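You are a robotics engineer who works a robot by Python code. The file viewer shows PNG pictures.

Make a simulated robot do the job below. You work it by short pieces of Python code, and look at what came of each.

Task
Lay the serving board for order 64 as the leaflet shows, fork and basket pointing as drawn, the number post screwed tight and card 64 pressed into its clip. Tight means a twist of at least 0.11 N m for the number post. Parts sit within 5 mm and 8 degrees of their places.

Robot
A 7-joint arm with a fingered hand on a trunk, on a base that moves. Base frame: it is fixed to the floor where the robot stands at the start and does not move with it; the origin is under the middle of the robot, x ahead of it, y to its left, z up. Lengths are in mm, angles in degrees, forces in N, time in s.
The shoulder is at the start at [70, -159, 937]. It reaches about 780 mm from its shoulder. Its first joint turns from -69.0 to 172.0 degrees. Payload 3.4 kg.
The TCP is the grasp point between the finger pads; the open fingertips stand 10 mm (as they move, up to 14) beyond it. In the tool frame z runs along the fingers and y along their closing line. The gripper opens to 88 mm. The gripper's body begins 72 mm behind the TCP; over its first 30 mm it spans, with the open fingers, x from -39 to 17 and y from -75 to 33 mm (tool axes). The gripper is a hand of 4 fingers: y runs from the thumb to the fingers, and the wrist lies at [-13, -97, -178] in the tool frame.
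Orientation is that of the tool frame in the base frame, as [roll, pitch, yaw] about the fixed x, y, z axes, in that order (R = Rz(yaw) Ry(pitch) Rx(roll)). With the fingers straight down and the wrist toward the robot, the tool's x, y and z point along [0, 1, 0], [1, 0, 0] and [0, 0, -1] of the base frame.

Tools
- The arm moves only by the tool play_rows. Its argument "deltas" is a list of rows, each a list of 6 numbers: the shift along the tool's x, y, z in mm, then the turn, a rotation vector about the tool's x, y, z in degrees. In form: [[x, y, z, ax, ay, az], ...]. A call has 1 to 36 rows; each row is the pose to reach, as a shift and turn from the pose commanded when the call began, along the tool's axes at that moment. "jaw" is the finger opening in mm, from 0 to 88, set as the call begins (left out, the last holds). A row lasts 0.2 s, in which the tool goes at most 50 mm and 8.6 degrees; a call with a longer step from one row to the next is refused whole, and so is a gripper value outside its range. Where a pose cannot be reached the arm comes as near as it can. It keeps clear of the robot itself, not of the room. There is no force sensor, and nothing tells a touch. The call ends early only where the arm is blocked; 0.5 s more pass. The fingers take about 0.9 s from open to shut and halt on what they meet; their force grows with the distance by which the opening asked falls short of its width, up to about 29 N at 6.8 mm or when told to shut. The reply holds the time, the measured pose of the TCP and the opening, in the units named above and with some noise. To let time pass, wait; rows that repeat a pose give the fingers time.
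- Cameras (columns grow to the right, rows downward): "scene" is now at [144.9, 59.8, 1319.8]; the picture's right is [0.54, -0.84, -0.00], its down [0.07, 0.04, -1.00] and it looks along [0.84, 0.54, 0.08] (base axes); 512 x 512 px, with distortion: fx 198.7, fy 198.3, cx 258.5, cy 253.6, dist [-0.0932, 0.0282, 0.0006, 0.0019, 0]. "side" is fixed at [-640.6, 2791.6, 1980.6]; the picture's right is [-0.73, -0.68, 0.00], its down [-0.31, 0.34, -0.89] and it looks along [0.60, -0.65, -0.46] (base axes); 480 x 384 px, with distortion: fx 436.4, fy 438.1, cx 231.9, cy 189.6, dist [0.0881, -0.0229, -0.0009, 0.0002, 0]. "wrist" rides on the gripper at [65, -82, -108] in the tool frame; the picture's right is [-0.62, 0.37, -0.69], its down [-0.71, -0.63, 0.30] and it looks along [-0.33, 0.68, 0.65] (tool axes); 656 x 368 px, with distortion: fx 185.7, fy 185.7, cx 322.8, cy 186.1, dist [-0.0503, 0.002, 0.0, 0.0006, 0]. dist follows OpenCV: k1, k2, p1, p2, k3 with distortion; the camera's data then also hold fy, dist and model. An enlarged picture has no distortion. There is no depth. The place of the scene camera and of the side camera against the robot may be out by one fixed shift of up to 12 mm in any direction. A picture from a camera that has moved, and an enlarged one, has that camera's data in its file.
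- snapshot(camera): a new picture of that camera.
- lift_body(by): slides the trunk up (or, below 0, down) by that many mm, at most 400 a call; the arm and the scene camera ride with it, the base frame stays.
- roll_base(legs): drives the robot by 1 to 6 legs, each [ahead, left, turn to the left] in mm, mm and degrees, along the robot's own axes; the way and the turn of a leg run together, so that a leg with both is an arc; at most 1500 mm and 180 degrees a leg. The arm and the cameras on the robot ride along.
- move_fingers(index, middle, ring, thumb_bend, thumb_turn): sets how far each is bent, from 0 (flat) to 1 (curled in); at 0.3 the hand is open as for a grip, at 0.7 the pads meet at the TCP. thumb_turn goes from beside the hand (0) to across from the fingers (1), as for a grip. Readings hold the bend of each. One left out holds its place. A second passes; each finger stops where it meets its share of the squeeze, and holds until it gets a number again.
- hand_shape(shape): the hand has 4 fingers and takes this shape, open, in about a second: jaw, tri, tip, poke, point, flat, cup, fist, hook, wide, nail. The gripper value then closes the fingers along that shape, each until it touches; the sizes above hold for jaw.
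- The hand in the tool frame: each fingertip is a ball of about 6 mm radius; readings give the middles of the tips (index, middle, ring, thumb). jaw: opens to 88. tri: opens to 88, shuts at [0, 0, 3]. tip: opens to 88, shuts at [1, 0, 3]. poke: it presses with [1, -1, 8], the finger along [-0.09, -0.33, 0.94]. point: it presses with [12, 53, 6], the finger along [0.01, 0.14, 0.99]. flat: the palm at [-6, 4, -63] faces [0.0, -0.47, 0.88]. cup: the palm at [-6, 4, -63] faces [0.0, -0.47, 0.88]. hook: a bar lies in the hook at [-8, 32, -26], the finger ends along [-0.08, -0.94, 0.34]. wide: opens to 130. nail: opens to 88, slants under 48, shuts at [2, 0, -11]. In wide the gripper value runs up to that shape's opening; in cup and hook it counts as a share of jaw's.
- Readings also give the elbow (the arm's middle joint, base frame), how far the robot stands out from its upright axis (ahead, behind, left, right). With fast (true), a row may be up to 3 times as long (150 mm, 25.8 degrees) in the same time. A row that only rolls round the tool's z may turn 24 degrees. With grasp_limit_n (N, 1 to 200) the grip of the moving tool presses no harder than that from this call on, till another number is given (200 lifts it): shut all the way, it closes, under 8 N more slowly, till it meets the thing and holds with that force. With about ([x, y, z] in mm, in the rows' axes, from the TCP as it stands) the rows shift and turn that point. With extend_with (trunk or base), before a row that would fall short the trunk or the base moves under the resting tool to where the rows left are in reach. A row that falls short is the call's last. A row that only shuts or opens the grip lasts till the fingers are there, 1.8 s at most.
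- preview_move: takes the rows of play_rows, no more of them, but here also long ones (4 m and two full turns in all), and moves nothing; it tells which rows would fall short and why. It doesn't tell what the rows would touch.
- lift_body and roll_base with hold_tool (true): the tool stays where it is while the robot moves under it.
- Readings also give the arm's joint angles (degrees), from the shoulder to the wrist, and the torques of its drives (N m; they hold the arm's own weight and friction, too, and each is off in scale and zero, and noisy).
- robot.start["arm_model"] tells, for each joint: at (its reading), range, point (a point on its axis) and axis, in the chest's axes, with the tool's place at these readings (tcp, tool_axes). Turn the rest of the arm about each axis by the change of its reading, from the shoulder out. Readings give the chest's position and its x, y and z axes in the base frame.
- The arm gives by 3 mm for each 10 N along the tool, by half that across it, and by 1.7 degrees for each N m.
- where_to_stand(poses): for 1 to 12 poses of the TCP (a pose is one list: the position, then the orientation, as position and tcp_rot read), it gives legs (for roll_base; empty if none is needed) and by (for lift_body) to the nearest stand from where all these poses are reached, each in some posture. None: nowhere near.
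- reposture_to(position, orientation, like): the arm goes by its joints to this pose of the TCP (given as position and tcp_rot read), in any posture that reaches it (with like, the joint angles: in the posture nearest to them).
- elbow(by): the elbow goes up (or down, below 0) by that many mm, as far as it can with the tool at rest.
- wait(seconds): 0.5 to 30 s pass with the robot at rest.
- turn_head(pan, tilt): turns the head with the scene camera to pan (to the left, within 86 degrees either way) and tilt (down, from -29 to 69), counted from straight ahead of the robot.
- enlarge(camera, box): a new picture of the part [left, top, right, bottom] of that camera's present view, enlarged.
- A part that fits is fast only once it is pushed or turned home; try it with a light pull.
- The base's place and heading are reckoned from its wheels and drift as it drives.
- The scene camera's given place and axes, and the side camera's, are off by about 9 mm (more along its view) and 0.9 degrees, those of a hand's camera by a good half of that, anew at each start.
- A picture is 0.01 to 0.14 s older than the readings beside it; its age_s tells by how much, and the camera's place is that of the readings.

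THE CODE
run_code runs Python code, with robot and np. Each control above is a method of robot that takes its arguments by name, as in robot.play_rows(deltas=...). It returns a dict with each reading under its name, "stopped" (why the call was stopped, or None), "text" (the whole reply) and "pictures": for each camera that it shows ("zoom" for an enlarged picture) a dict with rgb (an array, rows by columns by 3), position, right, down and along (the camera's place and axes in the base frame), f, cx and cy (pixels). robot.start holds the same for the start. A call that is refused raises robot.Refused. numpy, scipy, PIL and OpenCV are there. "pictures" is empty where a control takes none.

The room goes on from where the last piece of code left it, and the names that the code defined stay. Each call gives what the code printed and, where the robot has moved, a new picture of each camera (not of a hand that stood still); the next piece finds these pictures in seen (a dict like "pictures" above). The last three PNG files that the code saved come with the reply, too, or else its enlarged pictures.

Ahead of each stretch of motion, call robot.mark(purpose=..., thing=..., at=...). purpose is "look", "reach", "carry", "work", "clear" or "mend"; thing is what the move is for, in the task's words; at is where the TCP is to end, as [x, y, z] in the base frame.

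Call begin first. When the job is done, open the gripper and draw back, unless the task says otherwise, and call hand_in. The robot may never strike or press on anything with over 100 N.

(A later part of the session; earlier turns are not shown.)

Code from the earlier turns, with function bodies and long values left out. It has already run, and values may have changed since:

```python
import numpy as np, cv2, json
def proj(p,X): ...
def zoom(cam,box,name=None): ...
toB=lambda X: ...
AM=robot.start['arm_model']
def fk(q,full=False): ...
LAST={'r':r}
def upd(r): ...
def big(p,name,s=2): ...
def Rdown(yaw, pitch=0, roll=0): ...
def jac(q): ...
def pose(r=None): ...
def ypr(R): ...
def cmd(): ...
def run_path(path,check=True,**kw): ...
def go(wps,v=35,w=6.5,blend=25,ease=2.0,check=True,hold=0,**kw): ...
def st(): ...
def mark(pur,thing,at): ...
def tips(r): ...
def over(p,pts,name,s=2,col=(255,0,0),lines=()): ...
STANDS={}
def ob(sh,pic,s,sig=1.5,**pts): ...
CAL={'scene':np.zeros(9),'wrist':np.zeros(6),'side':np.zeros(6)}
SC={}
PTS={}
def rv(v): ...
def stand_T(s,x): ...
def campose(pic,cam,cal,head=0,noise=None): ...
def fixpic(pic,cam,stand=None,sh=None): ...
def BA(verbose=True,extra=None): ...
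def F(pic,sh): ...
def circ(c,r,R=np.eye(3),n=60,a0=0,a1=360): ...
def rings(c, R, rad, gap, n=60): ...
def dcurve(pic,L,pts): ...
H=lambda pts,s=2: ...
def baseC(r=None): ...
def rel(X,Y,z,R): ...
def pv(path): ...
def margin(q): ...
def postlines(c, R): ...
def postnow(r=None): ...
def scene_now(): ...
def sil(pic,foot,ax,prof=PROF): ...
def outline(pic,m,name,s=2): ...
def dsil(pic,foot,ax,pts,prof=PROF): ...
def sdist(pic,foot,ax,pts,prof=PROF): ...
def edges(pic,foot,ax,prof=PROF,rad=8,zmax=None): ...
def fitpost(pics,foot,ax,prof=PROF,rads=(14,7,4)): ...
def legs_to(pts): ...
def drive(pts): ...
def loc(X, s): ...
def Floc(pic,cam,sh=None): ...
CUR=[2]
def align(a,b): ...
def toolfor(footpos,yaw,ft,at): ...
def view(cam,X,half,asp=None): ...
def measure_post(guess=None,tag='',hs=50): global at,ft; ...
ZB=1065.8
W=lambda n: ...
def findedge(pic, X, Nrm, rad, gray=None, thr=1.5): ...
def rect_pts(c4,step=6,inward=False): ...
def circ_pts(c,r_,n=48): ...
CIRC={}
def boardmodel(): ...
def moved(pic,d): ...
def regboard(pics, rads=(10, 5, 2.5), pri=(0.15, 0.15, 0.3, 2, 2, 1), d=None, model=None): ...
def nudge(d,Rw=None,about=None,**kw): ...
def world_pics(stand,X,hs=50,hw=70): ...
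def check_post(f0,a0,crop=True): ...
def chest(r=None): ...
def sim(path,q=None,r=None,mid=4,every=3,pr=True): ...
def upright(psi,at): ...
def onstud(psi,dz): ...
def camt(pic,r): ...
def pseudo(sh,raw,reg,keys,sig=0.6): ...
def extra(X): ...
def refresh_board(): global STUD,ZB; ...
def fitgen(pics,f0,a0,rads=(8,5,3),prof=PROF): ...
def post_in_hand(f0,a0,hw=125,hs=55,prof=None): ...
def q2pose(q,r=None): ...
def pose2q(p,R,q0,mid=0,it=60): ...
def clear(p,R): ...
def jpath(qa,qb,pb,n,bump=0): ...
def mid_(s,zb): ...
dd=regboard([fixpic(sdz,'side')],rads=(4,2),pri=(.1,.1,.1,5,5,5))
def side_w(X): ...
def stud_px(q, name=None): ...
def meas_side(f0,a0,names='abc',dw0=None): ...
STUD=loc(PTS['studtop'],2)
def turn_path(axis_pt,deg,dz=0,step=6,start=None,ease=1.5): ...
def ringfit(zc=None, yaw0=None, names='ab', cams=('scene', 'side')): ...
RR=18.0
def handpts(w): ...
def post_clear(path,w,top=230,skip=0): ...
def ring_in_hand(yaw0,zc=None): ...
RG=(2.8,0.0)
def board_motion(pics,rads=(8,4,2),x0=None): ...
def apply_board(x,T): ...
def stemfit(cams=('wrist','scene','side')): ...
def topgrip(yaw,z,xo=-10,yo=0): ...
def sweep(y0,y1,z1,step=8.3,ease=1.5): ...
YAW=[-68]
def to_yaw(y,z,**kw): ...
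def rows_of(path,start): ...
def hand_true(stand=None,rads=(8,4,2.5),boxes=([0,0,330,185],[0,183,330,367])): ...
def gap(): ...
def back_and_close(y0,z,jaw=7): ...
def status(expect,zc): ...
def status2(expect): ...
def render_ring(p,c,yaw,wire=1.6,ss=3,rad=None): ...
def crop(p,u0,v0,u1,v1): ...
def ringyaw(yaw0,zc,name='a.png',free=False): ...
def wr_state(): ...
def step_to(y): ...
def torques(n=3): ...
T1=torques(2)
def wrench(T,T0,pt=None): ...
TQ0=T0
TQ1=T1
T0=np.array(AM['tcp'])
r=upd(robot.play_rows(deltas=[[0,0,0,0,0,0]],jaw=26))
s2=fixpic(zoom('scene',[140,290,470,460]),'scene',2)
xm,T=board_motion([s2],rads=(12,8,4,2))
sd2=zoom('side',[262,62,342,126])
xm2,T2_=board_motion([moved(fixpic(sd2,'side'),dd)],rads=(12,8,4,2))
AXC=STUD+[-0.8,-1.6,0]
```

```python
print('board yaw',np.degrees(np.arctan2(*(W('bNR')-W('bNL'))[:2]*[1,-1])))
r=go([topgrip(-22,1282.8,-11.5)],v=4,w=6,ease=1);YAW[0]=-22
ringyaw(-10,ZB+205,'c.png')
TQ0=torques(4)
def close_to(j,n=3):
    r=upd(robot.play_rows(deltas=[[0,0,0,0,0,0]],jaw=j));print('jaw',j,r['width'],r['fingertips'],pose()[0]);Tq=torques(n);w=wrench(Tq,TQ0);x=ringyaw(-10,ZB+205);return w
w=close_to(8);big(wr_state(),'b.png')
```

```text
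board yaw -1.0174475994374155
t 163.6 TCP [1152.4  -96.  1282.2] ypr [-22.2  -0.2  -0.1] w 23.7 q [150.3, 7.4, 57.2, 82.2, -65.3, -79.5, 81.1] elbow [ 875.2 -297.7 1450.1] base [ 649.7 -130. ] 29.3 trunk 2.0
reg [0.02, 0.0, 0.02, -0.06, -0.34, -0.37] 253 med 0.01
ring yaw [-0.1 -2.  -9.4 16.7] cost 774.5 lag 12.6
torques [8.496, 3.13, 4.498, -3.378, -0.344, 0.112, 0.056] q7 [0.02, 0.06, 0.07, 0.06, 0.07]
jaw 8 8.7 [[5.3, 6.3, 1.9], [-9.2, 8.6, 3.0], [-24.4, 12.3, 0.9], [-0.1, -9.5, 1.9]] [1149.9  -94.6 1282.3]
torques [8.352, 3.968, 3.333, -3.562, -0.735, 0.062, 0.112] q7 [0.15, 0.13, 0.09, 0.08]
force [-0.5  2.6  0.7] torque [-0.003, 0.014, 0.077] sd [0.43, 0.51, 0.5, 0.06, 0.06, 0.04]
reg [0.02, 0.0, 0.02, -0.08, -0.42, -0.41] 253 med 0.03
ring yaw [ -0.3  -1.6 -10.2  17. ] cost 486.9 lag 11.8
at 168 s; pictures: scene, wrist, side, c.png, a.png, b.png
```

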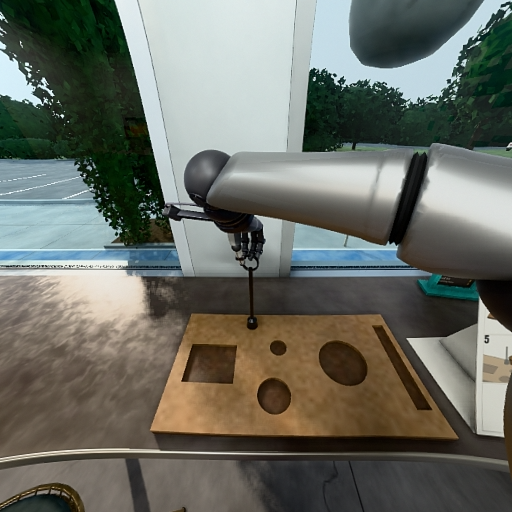

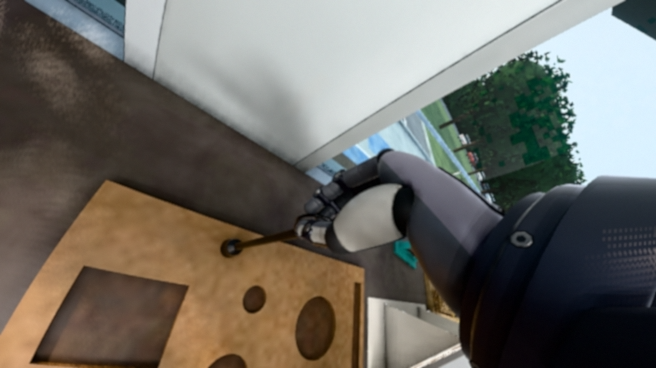

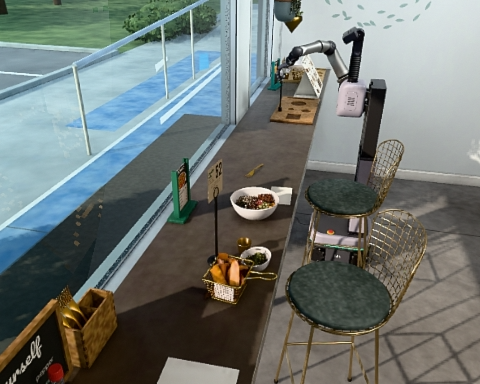

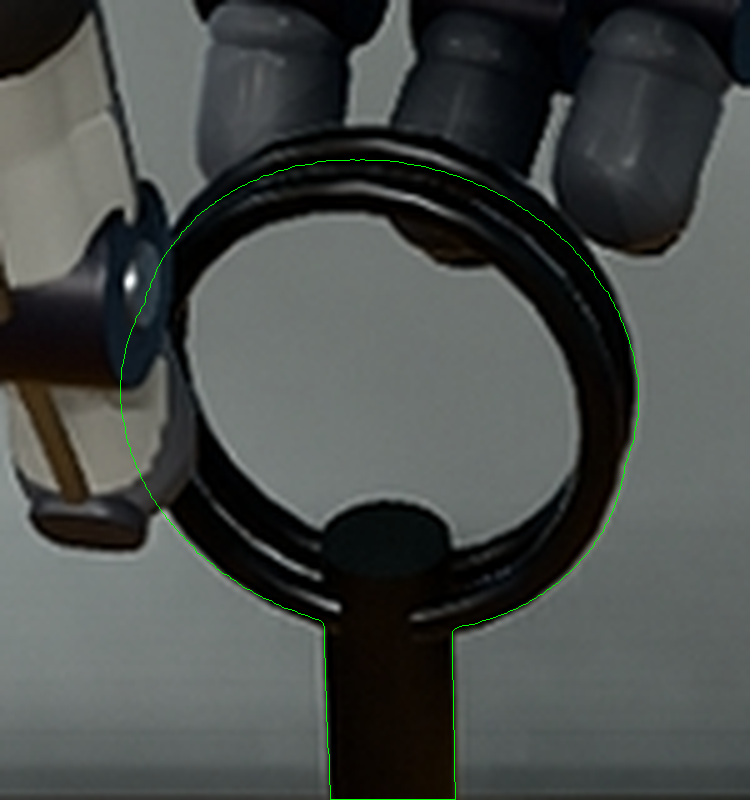

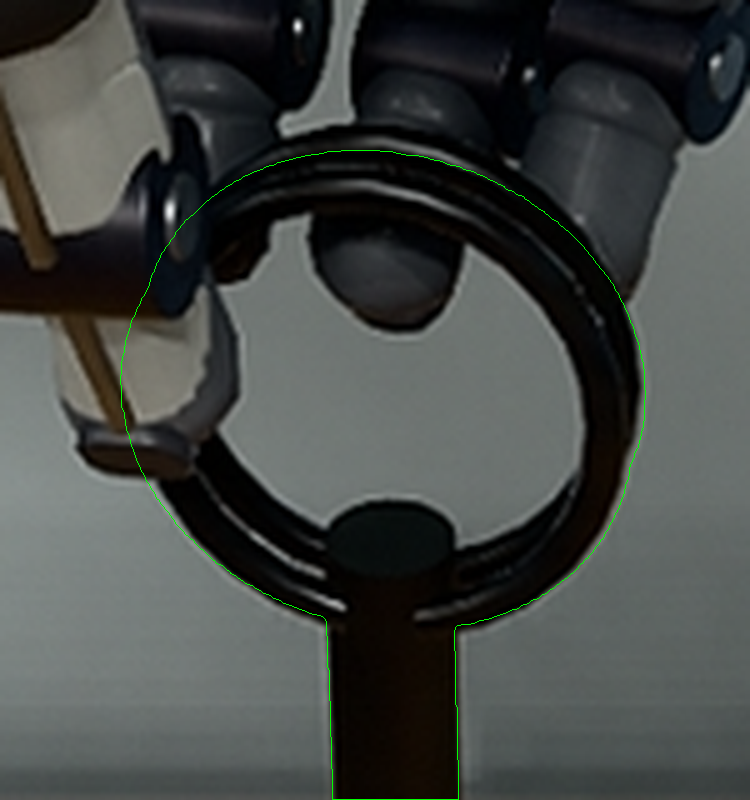

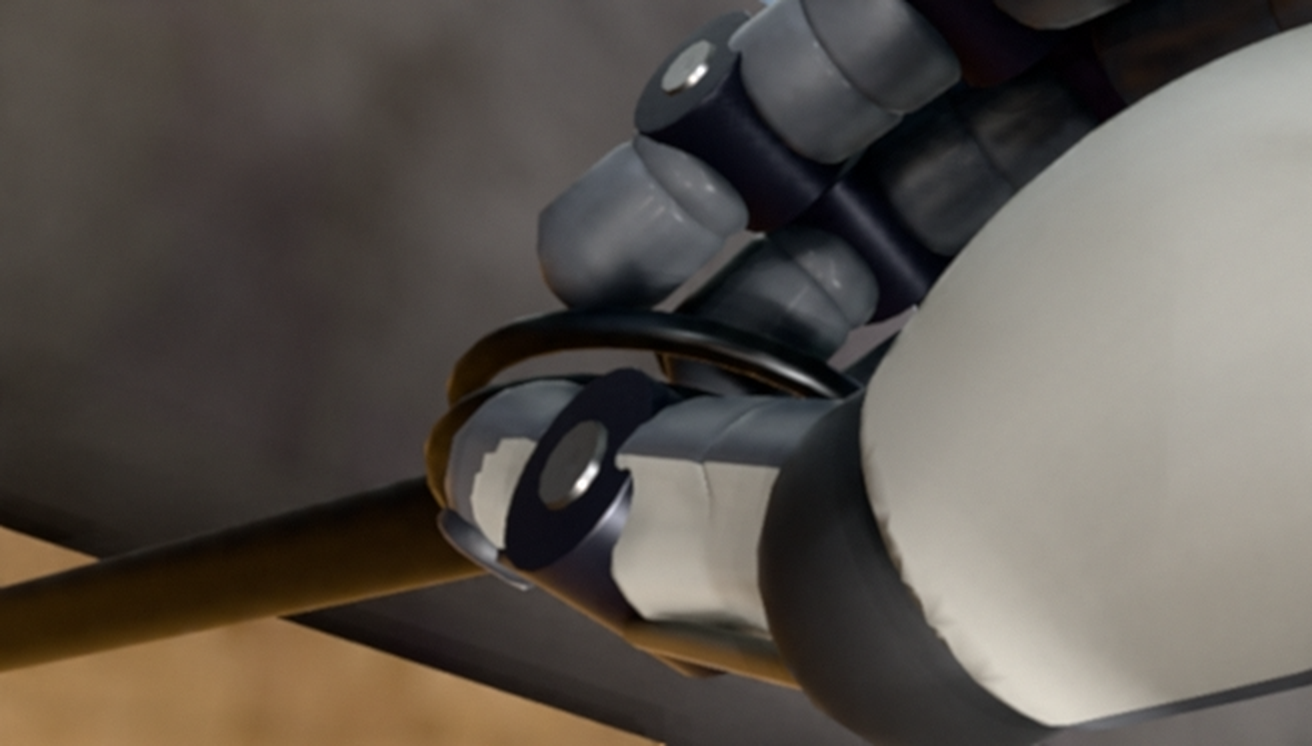

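```python
print(STANDS,SC,CUR)
print(CAL)
print(CIRC)
for k in PTS: print(k,np.round(W(k),1),end='; ')
```

```text
{0: array([-1.7, -2.3, -0.2]), 1: array([ 955.8, -676.2,   30.2]), 'side': array([ 955.8, -676.2,   30.2]), 2: array([631.3, 201.1,  29.3])} {0: array([  2.4, -12. ,   0.2]), 2: array([ 6.6, -9.5, -0.1])} [2]
{'scene': array([-0.5,  0.3,  0.3, -3.8,  4. ,  3.2, -7.1,  1.4, -6.3]), 'wrist': array([ 0.1,  0.2,  0. ,  3.5,  2.9, -0.5]), 'side': array([ -0.4,   0.1,   0. ,  14.5,   0.2, -22.3])}
{'cup': array([1082.7, -183. ,   20.4]), 'small': array([ 977.7, -166.1,   34. ]), 'big': array([1045.2, -328.1,   54.1])}
bFL [1187.5   56.8 1069. ]; bFR [1178.1 -486.5 1069. ]; bNL [ 916.3   60.9 1069. ]; bNR [ 906.7 -481.2 1069. ]; baskFL [ 1180.8 -1008.5  1140.8]; c46TL [ 1301.7 -1242.4  1172.3]; c46TR [ 1297.8 -1346.6  1174.1]; capI2A [  952.9 -1072.1  1571.4]; capIA [  960.3 -1073.7  1551.2]; capIB [ 1107.5 -1179.6  1385.4]; capTA [  870.4 -1079.1  1556.8]; capTB [ 1029.4 -1184.5  1390.9]; faBL [ 921.9 -776.2 1069.5]; faBR [ 920.6 -903.6 1069.9]; faTL [ 954.2 -775.8 1123.4]; faTR [ 951.8 -903.8 1124.9]; footR [1103.4 -951.9 1056.3]; hKinkL [ 1020.1 -1066.8  1148.8]; hKinkR [ 1018.8 -1086.1  1149.5]; hRootL [ 1060.6 -1060.1  1140.6]; hRootR [ 1061.9 -1094.   1138.7]; leafBL [ 916.  -528.5 1056.2]; leafBR [ 913.2 -949.1 1056.2]; leafTL [1067.6 -529.2 1315. ]; leafTR [1063.  -951.1 1314.7]; plant [1174.9 -729.6 1477.6]; rAf [  989.2 -1235.5  1071.3]; rAn [  939.8 -1235.   1071.4]; rBf [  988.6 -1338.7  1066. ]; rBn [  939.2 -1337.8  1066.6]; railFL [1334.3 -991.6 1076.2]; stemtop [ 1069.8 -1195.9  1248.6]; studtop [1149.3 -118.9 1080. ]; tA0 [  965.6 -1080.7  1537.7]; tA1 [  966.3 -1095.2  1536.7]; tA2 [  967.2 -1108.9  1539.8]; tB0 [ 1106.1 -1186.7  1371.8]; tB1 [ 1106.1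 -1201.4  1371.8]; tB2 [ 1107.2 -1215.2  1374.9]; tB3 [ 1033.4 -1192.3  1372. ]; tine1 [  973.4 -1380.7  1079.4]; tine4 [  953.8 -1380.8  1079.2]; trayNL [ 920.3 -986.3 1060.8]; trayNR [  917.3 -1482.2  1073.4]; c64TL [ 1297.2 -1356.5  1174.1]; c64TR [ 1300.2 -1463.9  1172.4]; peg [ 1069.8 -1195.8  1067. ]; footL [1106.8 -527.2 1056.4]; kFL [1091.1   28.2 1069. ]; kFR [1089.5  -82.7 1069. ]; kNL [1000.8   29.4 1069. ]; kNR [ 999.2  -81.3 1069. ]; sFL [1141.5 -443.3 1069. ]; sFR [1140.9 -472.1 1069. ]; sNR [ 944.4 -468.7 1069. ]; sNL [ 945.1 -439.4 1069. ]; c_cup [1082.7 -183.  1069. ]; c_small [ 977.7 -166.1 1069. ]; c_big [1045.2 -328.1 1069. ]; tK0 [1162.7 -239.4 1095.1]; tK1 [1172.4 -248.6 1093.6]; tK2 [1183.5 -257.9 1094.3]; tK3 [1135.7 -276.9 1094.3];
at 168 s; pictures: none, as the robot has not moved
```

```python
big(robot.snapshot(camera='scene')['pictures']['scene'],'a.png')
big(robot.snapshot(camera='wrist')['pictures']['wrist'],'b.png')
big(wr_state(),'c.png',1)
```

```text
at 168 s; pictures: a.png, b.png, c.png
```

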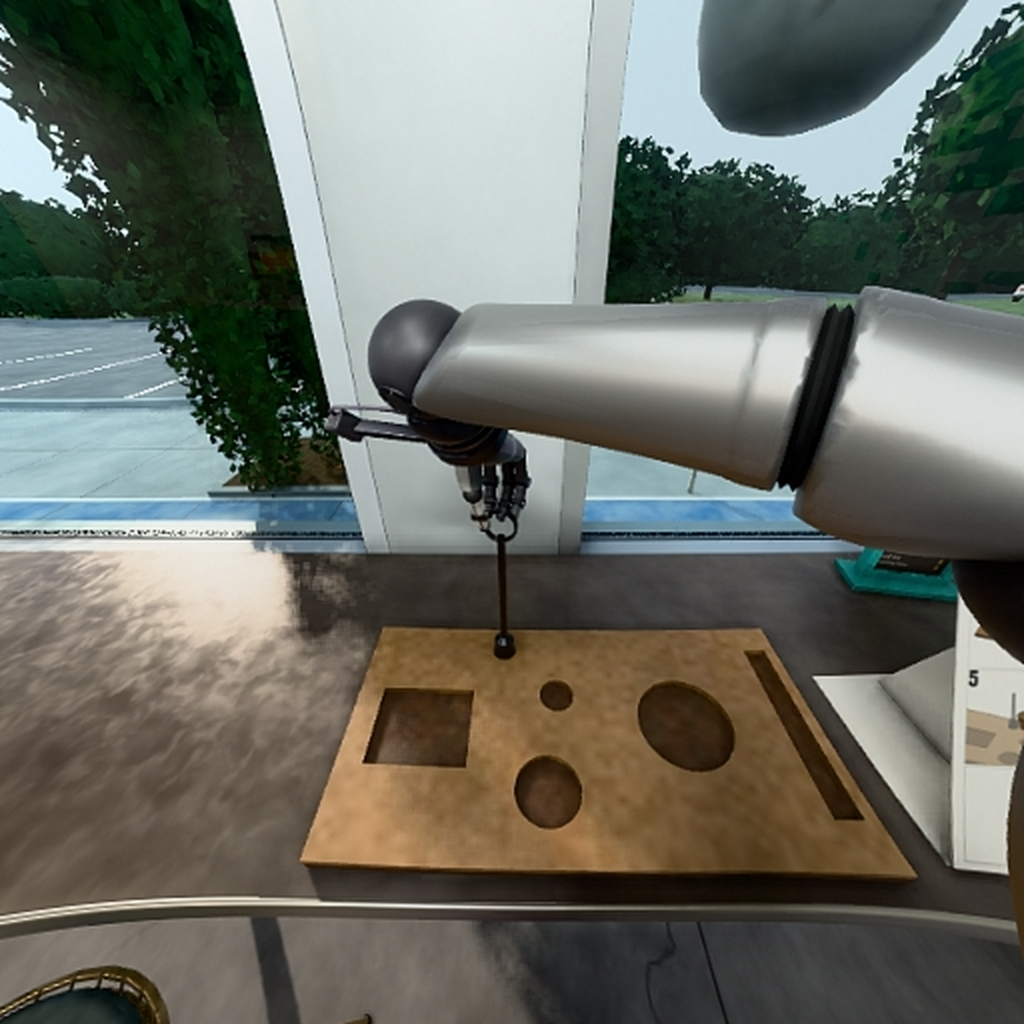

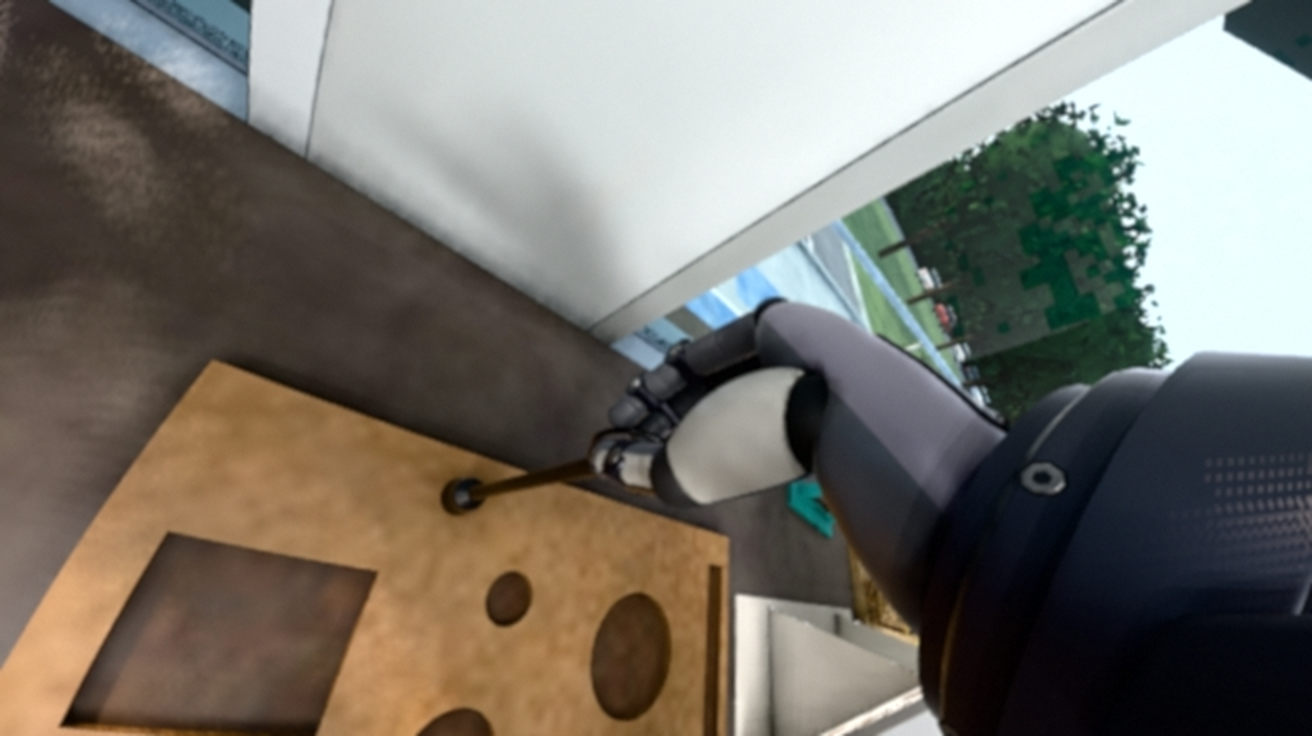

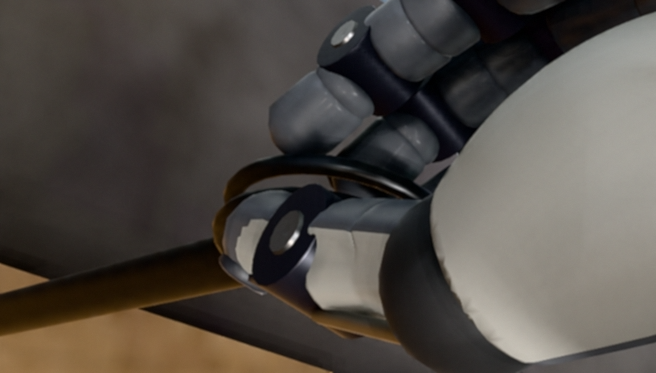

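```python
mark('work','number post',cmd()[0])
print(TQ0)
w=close_to(4.5)
big(wr_state(),'b.png',1)
```

```text
[ 8.5  3.1  4.5 -3.4 -0.3  0.1  0.1]
jaw 4.5 7.8 [[3.6, 4.1, 1.1], [-10.6, 5.7, 1.2], [-22.6, 11.1, 0.0], [2.3, -4.3, -0.8]] [1150.   -90.9 1283.5]
torques [7.77, 4.768, 1.205, -3.355, -0.92, -0.84, -0.015] q7 [0.0, -0.02, 0.0, -0.04]
force [-5.  4.  2.] torque [0.033, 0.017, 0.095] sd [0.43, 0.51, 0.5, 0.06, 0.06, 0.04]
reg [0.01, 0.01, 0.09, -0.27, -0.6, -0.41] 253 med 0.02
ring yaw [-0.6 -2.1 -9.4 16.7] cost 390.4 lag 12.6
at 171 s; pictures: scene, wrist, side, a.png, b.png
```

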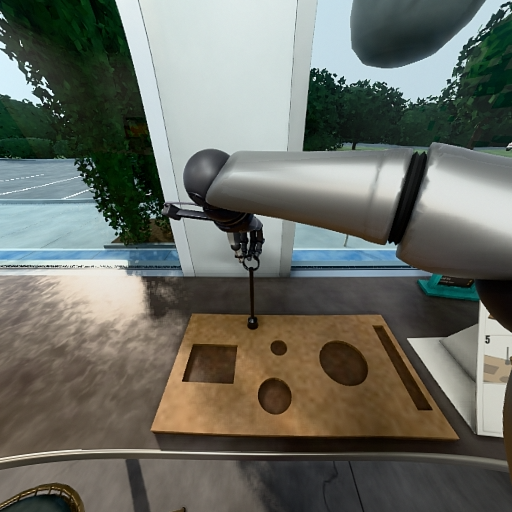

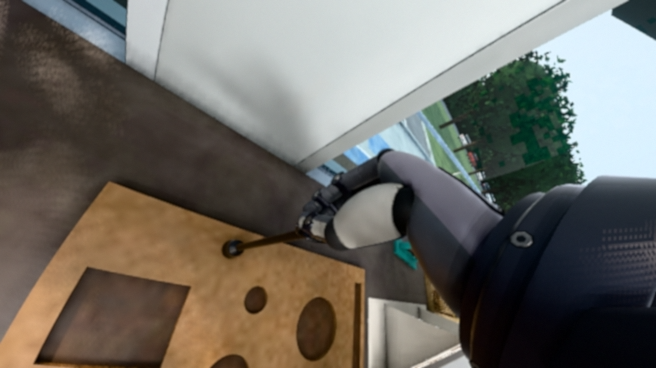

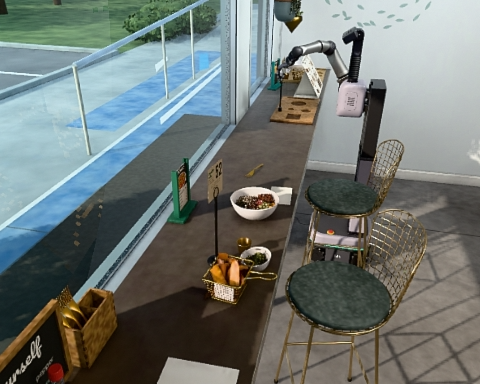

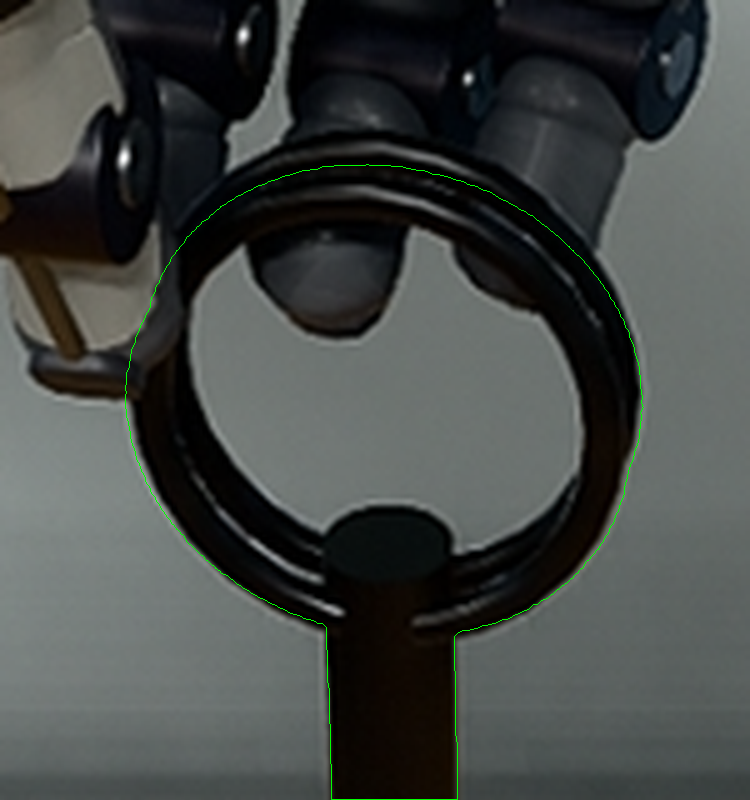

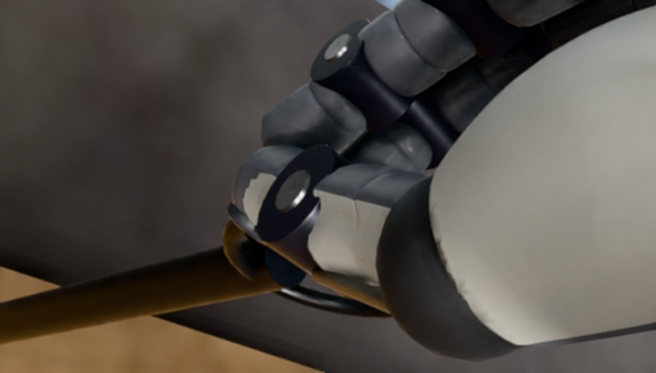

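```python
print(AXC,STUD)
pT,RT=topgrip(80,1275.0,-1)
p0,R0c=cmd()
path=[(p0,R0c)]*2
n=15;t=np.linspace(0,n,600);c=np.cumsum(np.minimum(1,np.minimum(t/2,(n-t)/2)));c=(c-c[0])/(c[-1]-c[0])
for s in np.interp(np.arange(1,n+1),t,c):
    path.append(topgrip(-22+102*s,1282.8+(1275-1282.8)*s,-11.5+10.5*s))
print(pv(path));o=sim(path,every=4)
mark('reach','number post',pT)
r=run_path(path,jaw=54);YAW[0]=80;st()
print(r['fingertips'])
x=ringyaw(-10,ZB+205,free=True)
s2=fixpic(zoom('scene',[140,290,470,460]),'scene',CUR[0]);print(regboard([s2],rads=(3,2)))
big(wr_state(),'b.png',1)
```

```text
[1147.3 -108.5 1080. ] [1148.1 -106.9 1080. ]
every row is in reach
0 [150.   9.  58.  83. -66. -80.  81.] 0.0 el [ 876. -304. 1451.] wr [1057.  -73. 1461.]
4 [147.  17.  64.  89. -71. -75.  70.] 0.0 el [ 884. -342. 1440.] wr [1051. -101. 1459.]
8 [138.  28.  73.  92. -70. -67.  39.] 0.0 el [ 902. -395. 1404.] wr [1062. -155. 1457.]
12 [127.  32.  83.  86. -59. -68.  -0.] 0.0 el [ 926. -412. 1364.] wr [1102. -194. 1455.]
16 [120.  29.  90.  75. -50. -77. -29.] 0.0 el [ 947. -397. 1344.] wr [1142. -206. 1453.]
t 175.6 TCP [1148.3 -106.7 1275.2] ypr [80.  -0.1 -0.1] w 52.4 q [122.1, 28.4, 85.8, 74.8, -46.8, -75.5, -29.9] elbow [ 943.8 -398.  1351.3] base [ 649.7 -130. ] 29.3 trunk 2.0
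[[5.0, 32.6, 4.3], [-9.0, 32.9, 3.1], [-23.7, 33.7, 0.0], [0.3, -32.8, 1.0]]
reg [0.01, 0.01, 0.08, -0.17, -0.52, -0.28] 253 med 0.02
ring yaw [ -0.2  -0.5 -11.9  17.3] cost 1074.3 lag 88.1
reg [0.01, 0.02, 0.08, -0.11, -0.5, -0.24] 253 med 0.02
[ 0.   0.   0.1 -0.1 -0.5 -0.2]
at 176 s; pictures: scene, wrist, side, a.png, b.png
```

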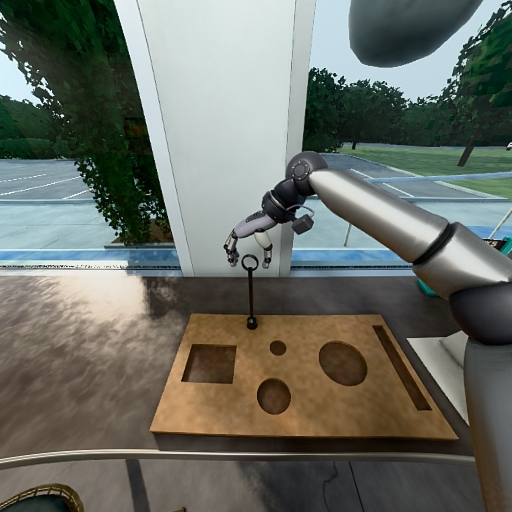

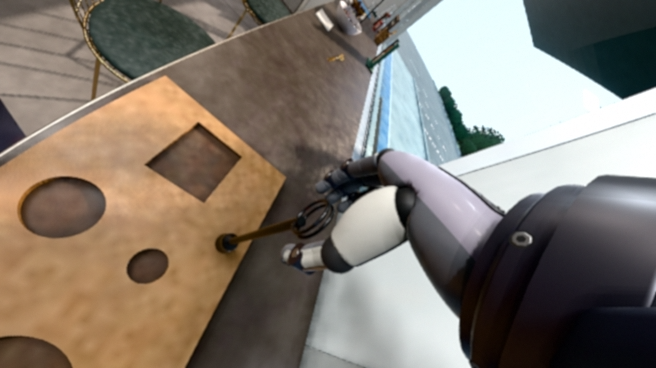

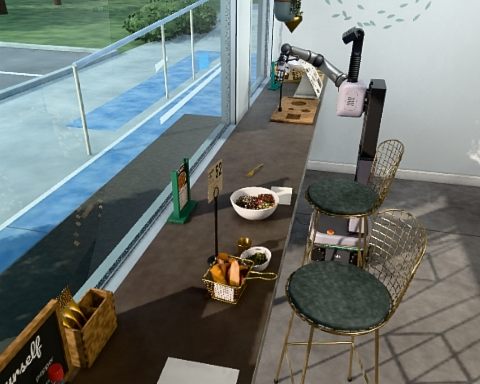

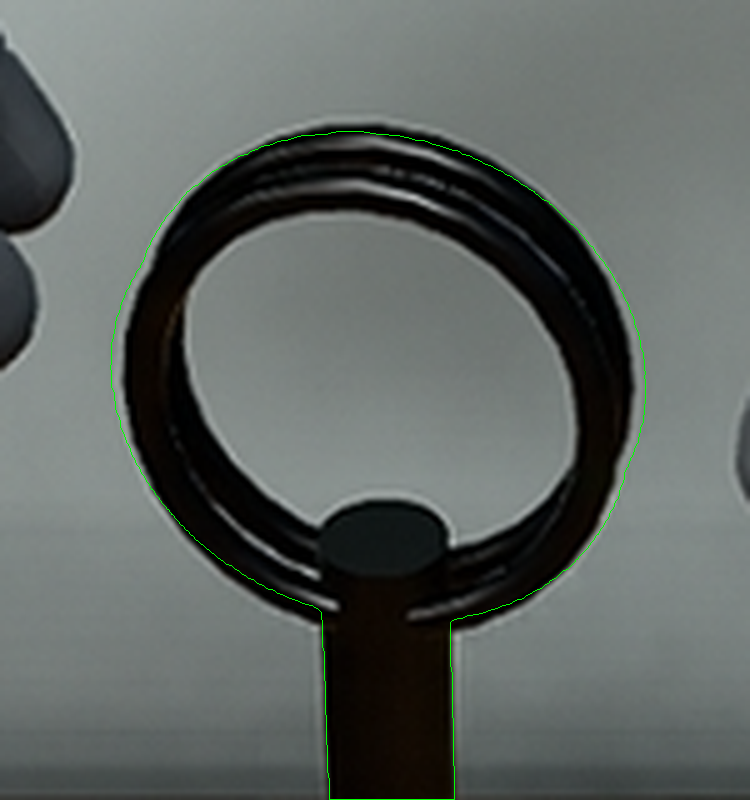

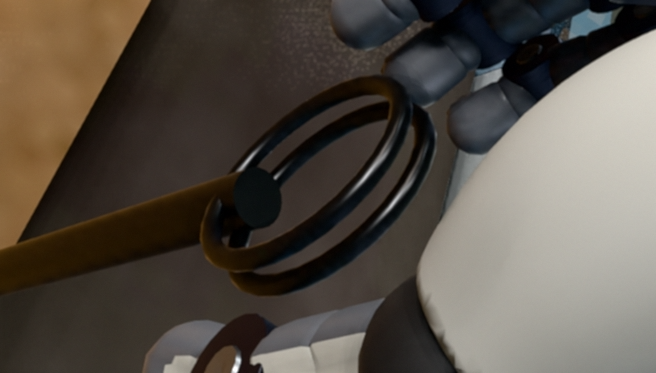

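```python
print(RR,RG)
pt,Rt,d=hand_true();print(pt,ypr(Rt), 'loc',loc(toB(pt),2))
c0=W('studtop').copy();c0[2]=ZB+204.3
pw=moved(fixpic(view('wrist',loc(toB(c0),2),55),'wrist',2),d)
s2=fixpic(zoom('scene',[140,290,470,460]),'scene',2);ds=regboard([s2],rads=(3,2))
ps=moved(fixpic(view('scene',loc(toB(c0),2),43),'scene',2),ds)
def ringlines(x):
    R=rv([0,0,x[3]]);t=np.linspace(0,2*np.pi,80);u=x[4]*np.cos(t);v=x[5]*np.sin(t)
    return [x[:3]+np.outer(u,R[:,1])+np.outer(v,R[:,2])+np.outer(s*(x[6]+x[7]*np.sin(t)),R[:,0]) for s in(-1,1)]
x=np.r_[c0,-11,16.5,17.8,2.8,0]
over(pw,[],'a.png',lines=[toB(l) for l in ringlines(x)])
u,v=proj(ps,toB(c0))[0].round().astype(int);pc=crop(ps,u-130,v-80,u+130,v+90)
over(pc,tips(LAST['r'])@np.eye(3)+ (toB(pt)-toB(pose()[0])),'b.png',s=4,lines=[toB(l) for l in ringlines(x)])
print('ring in tool',(c0-pt)@Rt)
```

```text
18.0 (2.8, 0.0)
reg [-0.02, 0.01, 0.16, 0.84, -0.41, 0.32] 140 med 0.2
[1148.8 -118.  1273.5] [80.  -0.1 -0.1] loc [1147.6 -105.9 1273.5]
reg [0.01, 0.01, 0.08, -0.18, -0.52, -0.28] 253 med 0.02
ring in tool [-0.7 -0.9  0.3]
at 176 s; pictures: a.png, b.png
```

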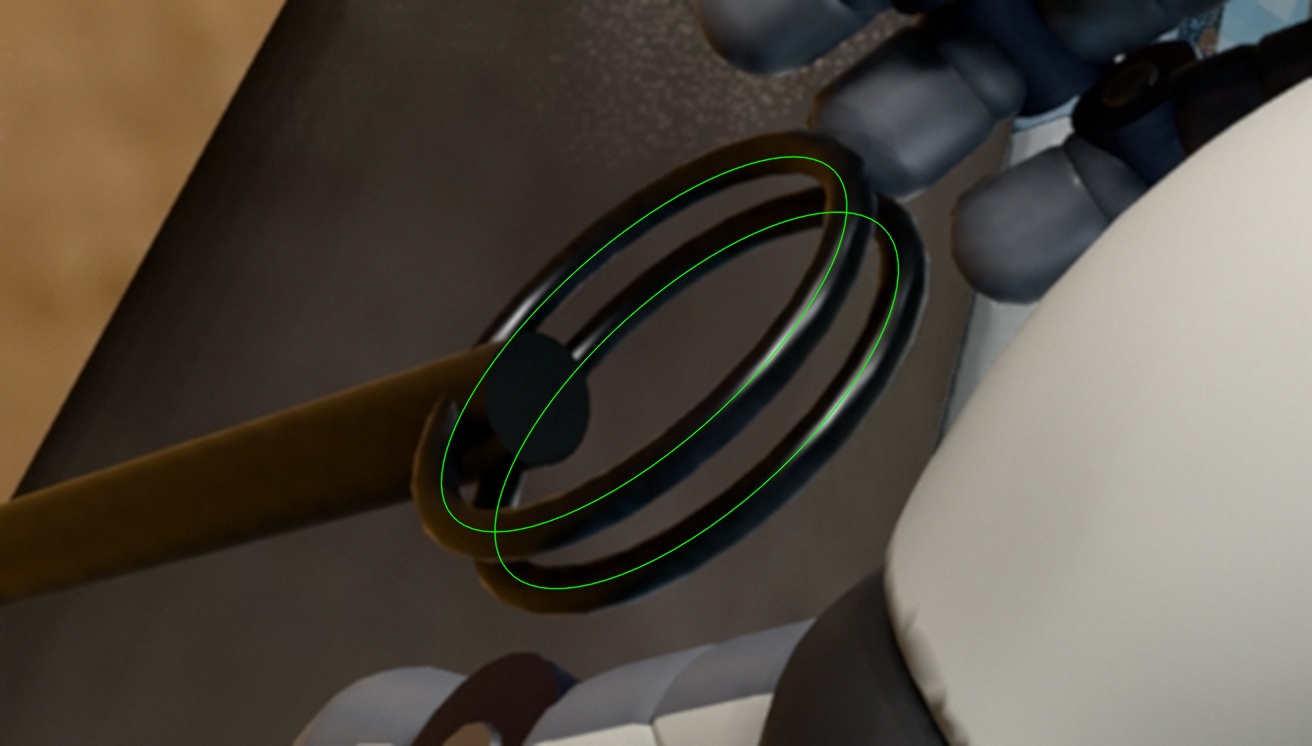

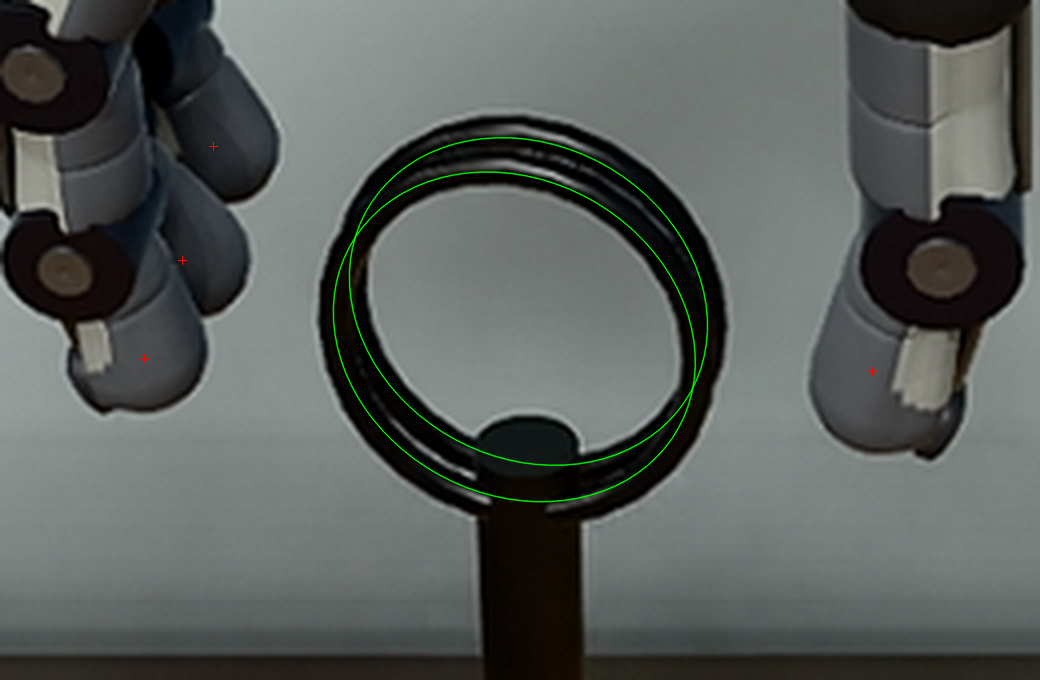

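```python
TQ0=torques(4)
AXC=np.r_[AXC[:2]-Rdown(80)[:2,1]*0.7,1080]
mark('work','number post',topgrip(72,1275,-1)[0])
p=topgrip(80,1275.0,-1)
r=run_path([p,p,p],jaw=31,grasp_limit_n=22);print(r['width'],r['fingertips'],pose()[0])
T1=torques(2);wrench(T1,TQ0,[-1,0,3])
r=run_path([topgrip(y,1275,-1) for y in(78.5,76,73.5,72)]);YAW[0]=72;print(r['width'],r['fingertips']);st()
T2=torques(3);wrench(T2,TQ0,[-1,0,3])
def ringlook(yaw):
    pt,Rt,d=hand_true();print('hand',pt,ypr(Rt))
    pw=moved(fixpic(view('wrist',loc(toB(c0),2),55),'wrist',2),d)
    s2=fixpic(zoom('scene',[140,290,470,460]),'scene',2);ds=regboard([s2],rads=(3,2))
    ps=moved(fixpic(view('scene',loc(toB(c0),2),43),'scene',2),ds)
    x=np.r_[c0,yaw,16.7,17.8,2.8,0]
    over(pw,[],'a.png',lines=[toB(l) for l in ringlines(x)])
    u,v=proj(ps,toB(c0))[0].round().astype(int);pc=crop(ps,u-130,v-80,u+130,v+90)
    over(pc,[],'b.png',s=4,lines=[toB(l) for l in ringlines(x)]);return pw,ps
pw,ps=ringlook(-12)
```

```text
torques [10.826, -0.802, 7.834, -1.758, 0.23, 0.428, 0.06] q7 [0.04, 0.08, 0.06, 0.06, 0.06]
27.3 [[5.1, 20.1, 3.4], [-10.3, 18.3, 3.1], [-23.1, 14.1, 0.0], [-0.1, -23.1, 3.0]] [1148.3 -106.7 1275.1]
torques [11.117, -0.307, 7.957, -1.863, 0.157, 0.47, 0.06] q7 [0.05, 0.06, 0.07]
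force [-0.2 -0.3 -0.5] torque [-0.0, -0.013, 0.018] sd [0.38, 0.47, 0.51, 0.06, 0.06, 0.04]
28.6 [[5.8, 20.6, 3.4], [-9.8, 19.2, 2.8], [-23.1, 14.1, 0.0], [-0.1, -23.5, 3.3]]
t 181.7 TCP [1147.8 -107.  1275.2] ypr [72.  -0.2  0.3] w 28.6 q [124.8, 30.0, 83.1, 78.9, -49.0, -71.3, -21.1] elbow [ 935.9 -401.6 1358.4] base [ 649.7 -130. ] 29.3 trunk 2.0
torques [10.96, -0.252, 7.965, -2.16, 0.01, 0.552, 0.062] q7 [0.07, 0.07, 0.05, 0.06]
force [-1.  -0.1 -0.6] torque [-0.0, -0.009, 0.047] sd [0.37, 0.49, 0.51, 0.06, 0.05, 0.04]
reg [-0.01, 0.04, 0.16, 0.09, 0.19, -1.24] 136 med 0.1
hand [1148.4 -118.  1273.7] [72.1 -0.1  0.1]
reg [0.01, 0.01, 0.07, -0.13, -0.55, -0.29] 253 med 0.01
at 183 s; pictures: scene, wrist, side, a.png, b.png
```

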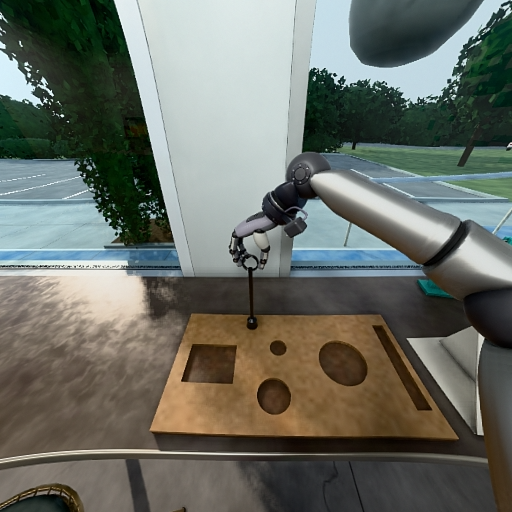

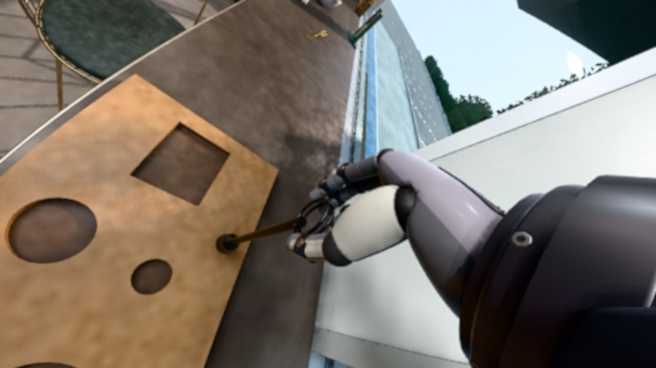

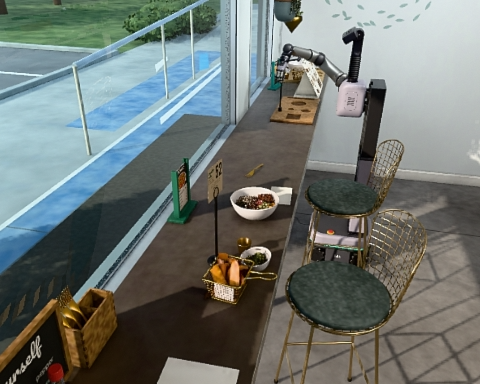

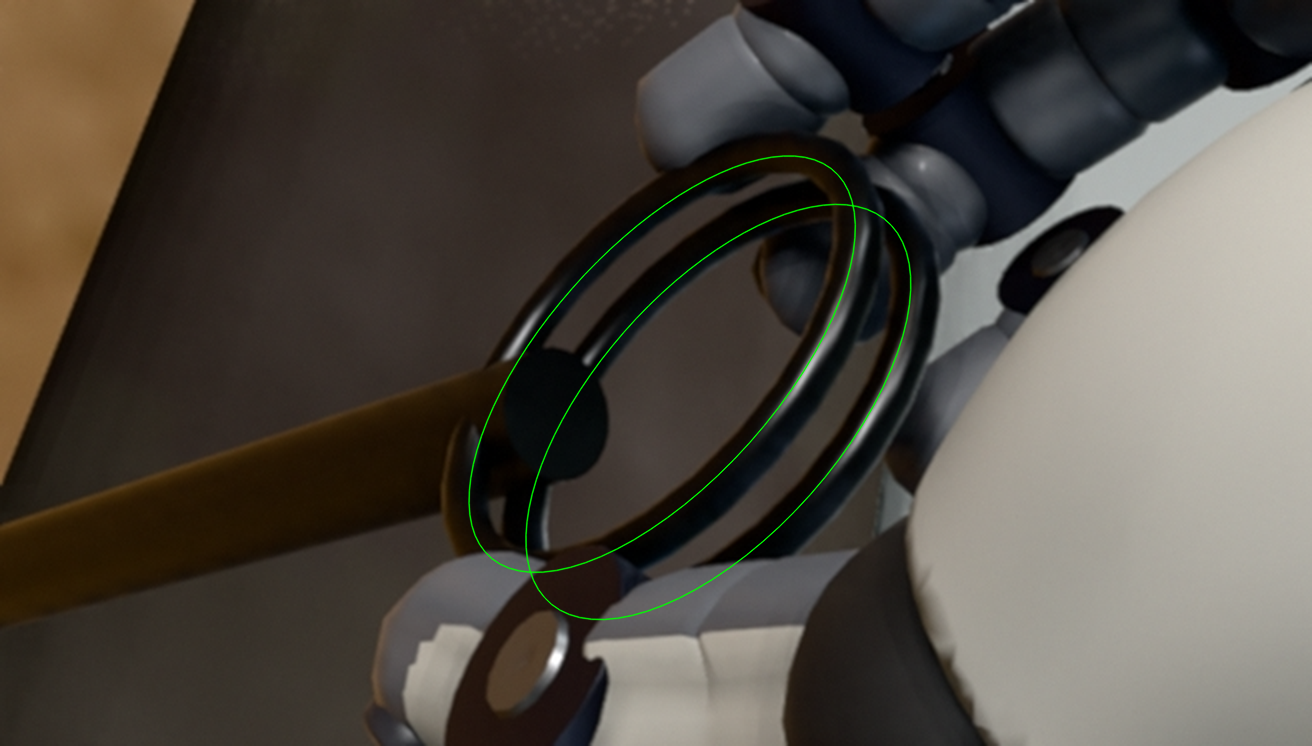

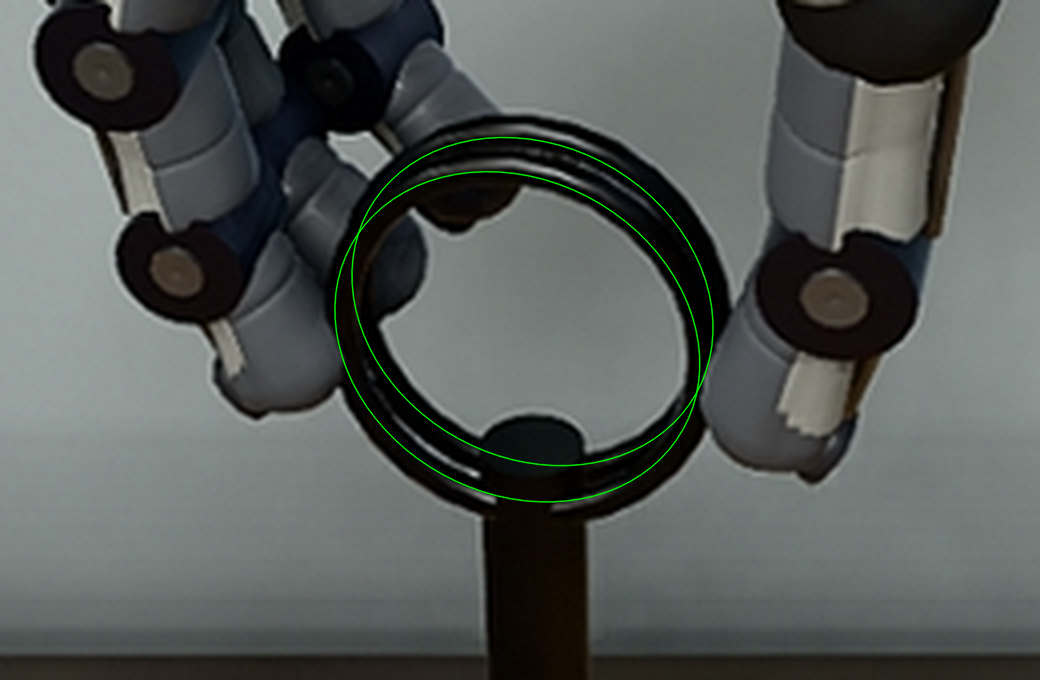

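```python
mark('work','number post',topgrip(62,1275,-1)[0])
r=run_path([topgrip(y,1275,-1) for y in(70.5,68,65.5,63.2,62)]);YAW[0]=62;print(r['width'],r['fingertips']);st()
T2=torques(3);wrench(T2,TQ0,[-1,0,3])
q=np.array(LAST['r']['joint angles']);p,R,pts,axs=fk(q,True);c=p+R@np.array([-1,0,3]);J=np.vstack([(np.cross(axs,c-pts)@R).T/1000,(axs@R).T]).T;print(J.round(3).tolist())
pw,ps=ringlook(-12)
```

```text
28.2 [[4.4, 20.2, 4.1], [-9.8, 19.2, 2.8], [-23.1, 14.1, 0.0], [-0.1, -23.5, 3.3]]
t 184.5 TCP [1148.1 -106.5 1274.8] ypr [62.2  0.   0. ] w 28.2 q [127.2, 31.3, 81.2, 83.5, -54.1, -67.6, -8.7] elbow [ 927.8 -407.  1366. ] base [ 649.7 -130. ] 29.3 trunk 2.0
torques [10.208, -0.31, 7.645, -2.252, -0.085, 0.475, 0.05] q7 [0.07, 0.03, 0.05, 0.05]
force [-1.6  0.2  0.4] torque [-0.002, 0.014, 0.042] sd [0.35, 0.52, 0.51, 0.06, 0.05, 0.04]
[[0.049, -0.026, -0.426, -0.471, -0.882, -0.0], [-0.302, -0.261, -0.109, -0.533, 0.285, 0.796], [0.193, 0.104, -0.344, -0.845, -0.138, -0.517], [0.296, -0.006, 0.19, 0.533, -0.136, -0.835], [0.197, 0.022, -0.025, -0.14, 0.959, -0.246], [-0.031, 0.18, -0.094, -0.988, -0.121, 0.091], [0.031, 0.009, -0.007, 0.0, 0.602, 0.799]]
reg [-0.01, 0.0, 0.11, 0.77, 1.05, -0.73] 143 med 0.01
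hand [1148.9 -117.7 1273.1] [62.3  0.  -0. ]
reg [0.01, 0.01, 0.08, -0.23, -0.53, -0.34] 253 med 0.02
at 186 s; pictures: scene, wrist, side, a.png, b.png
```

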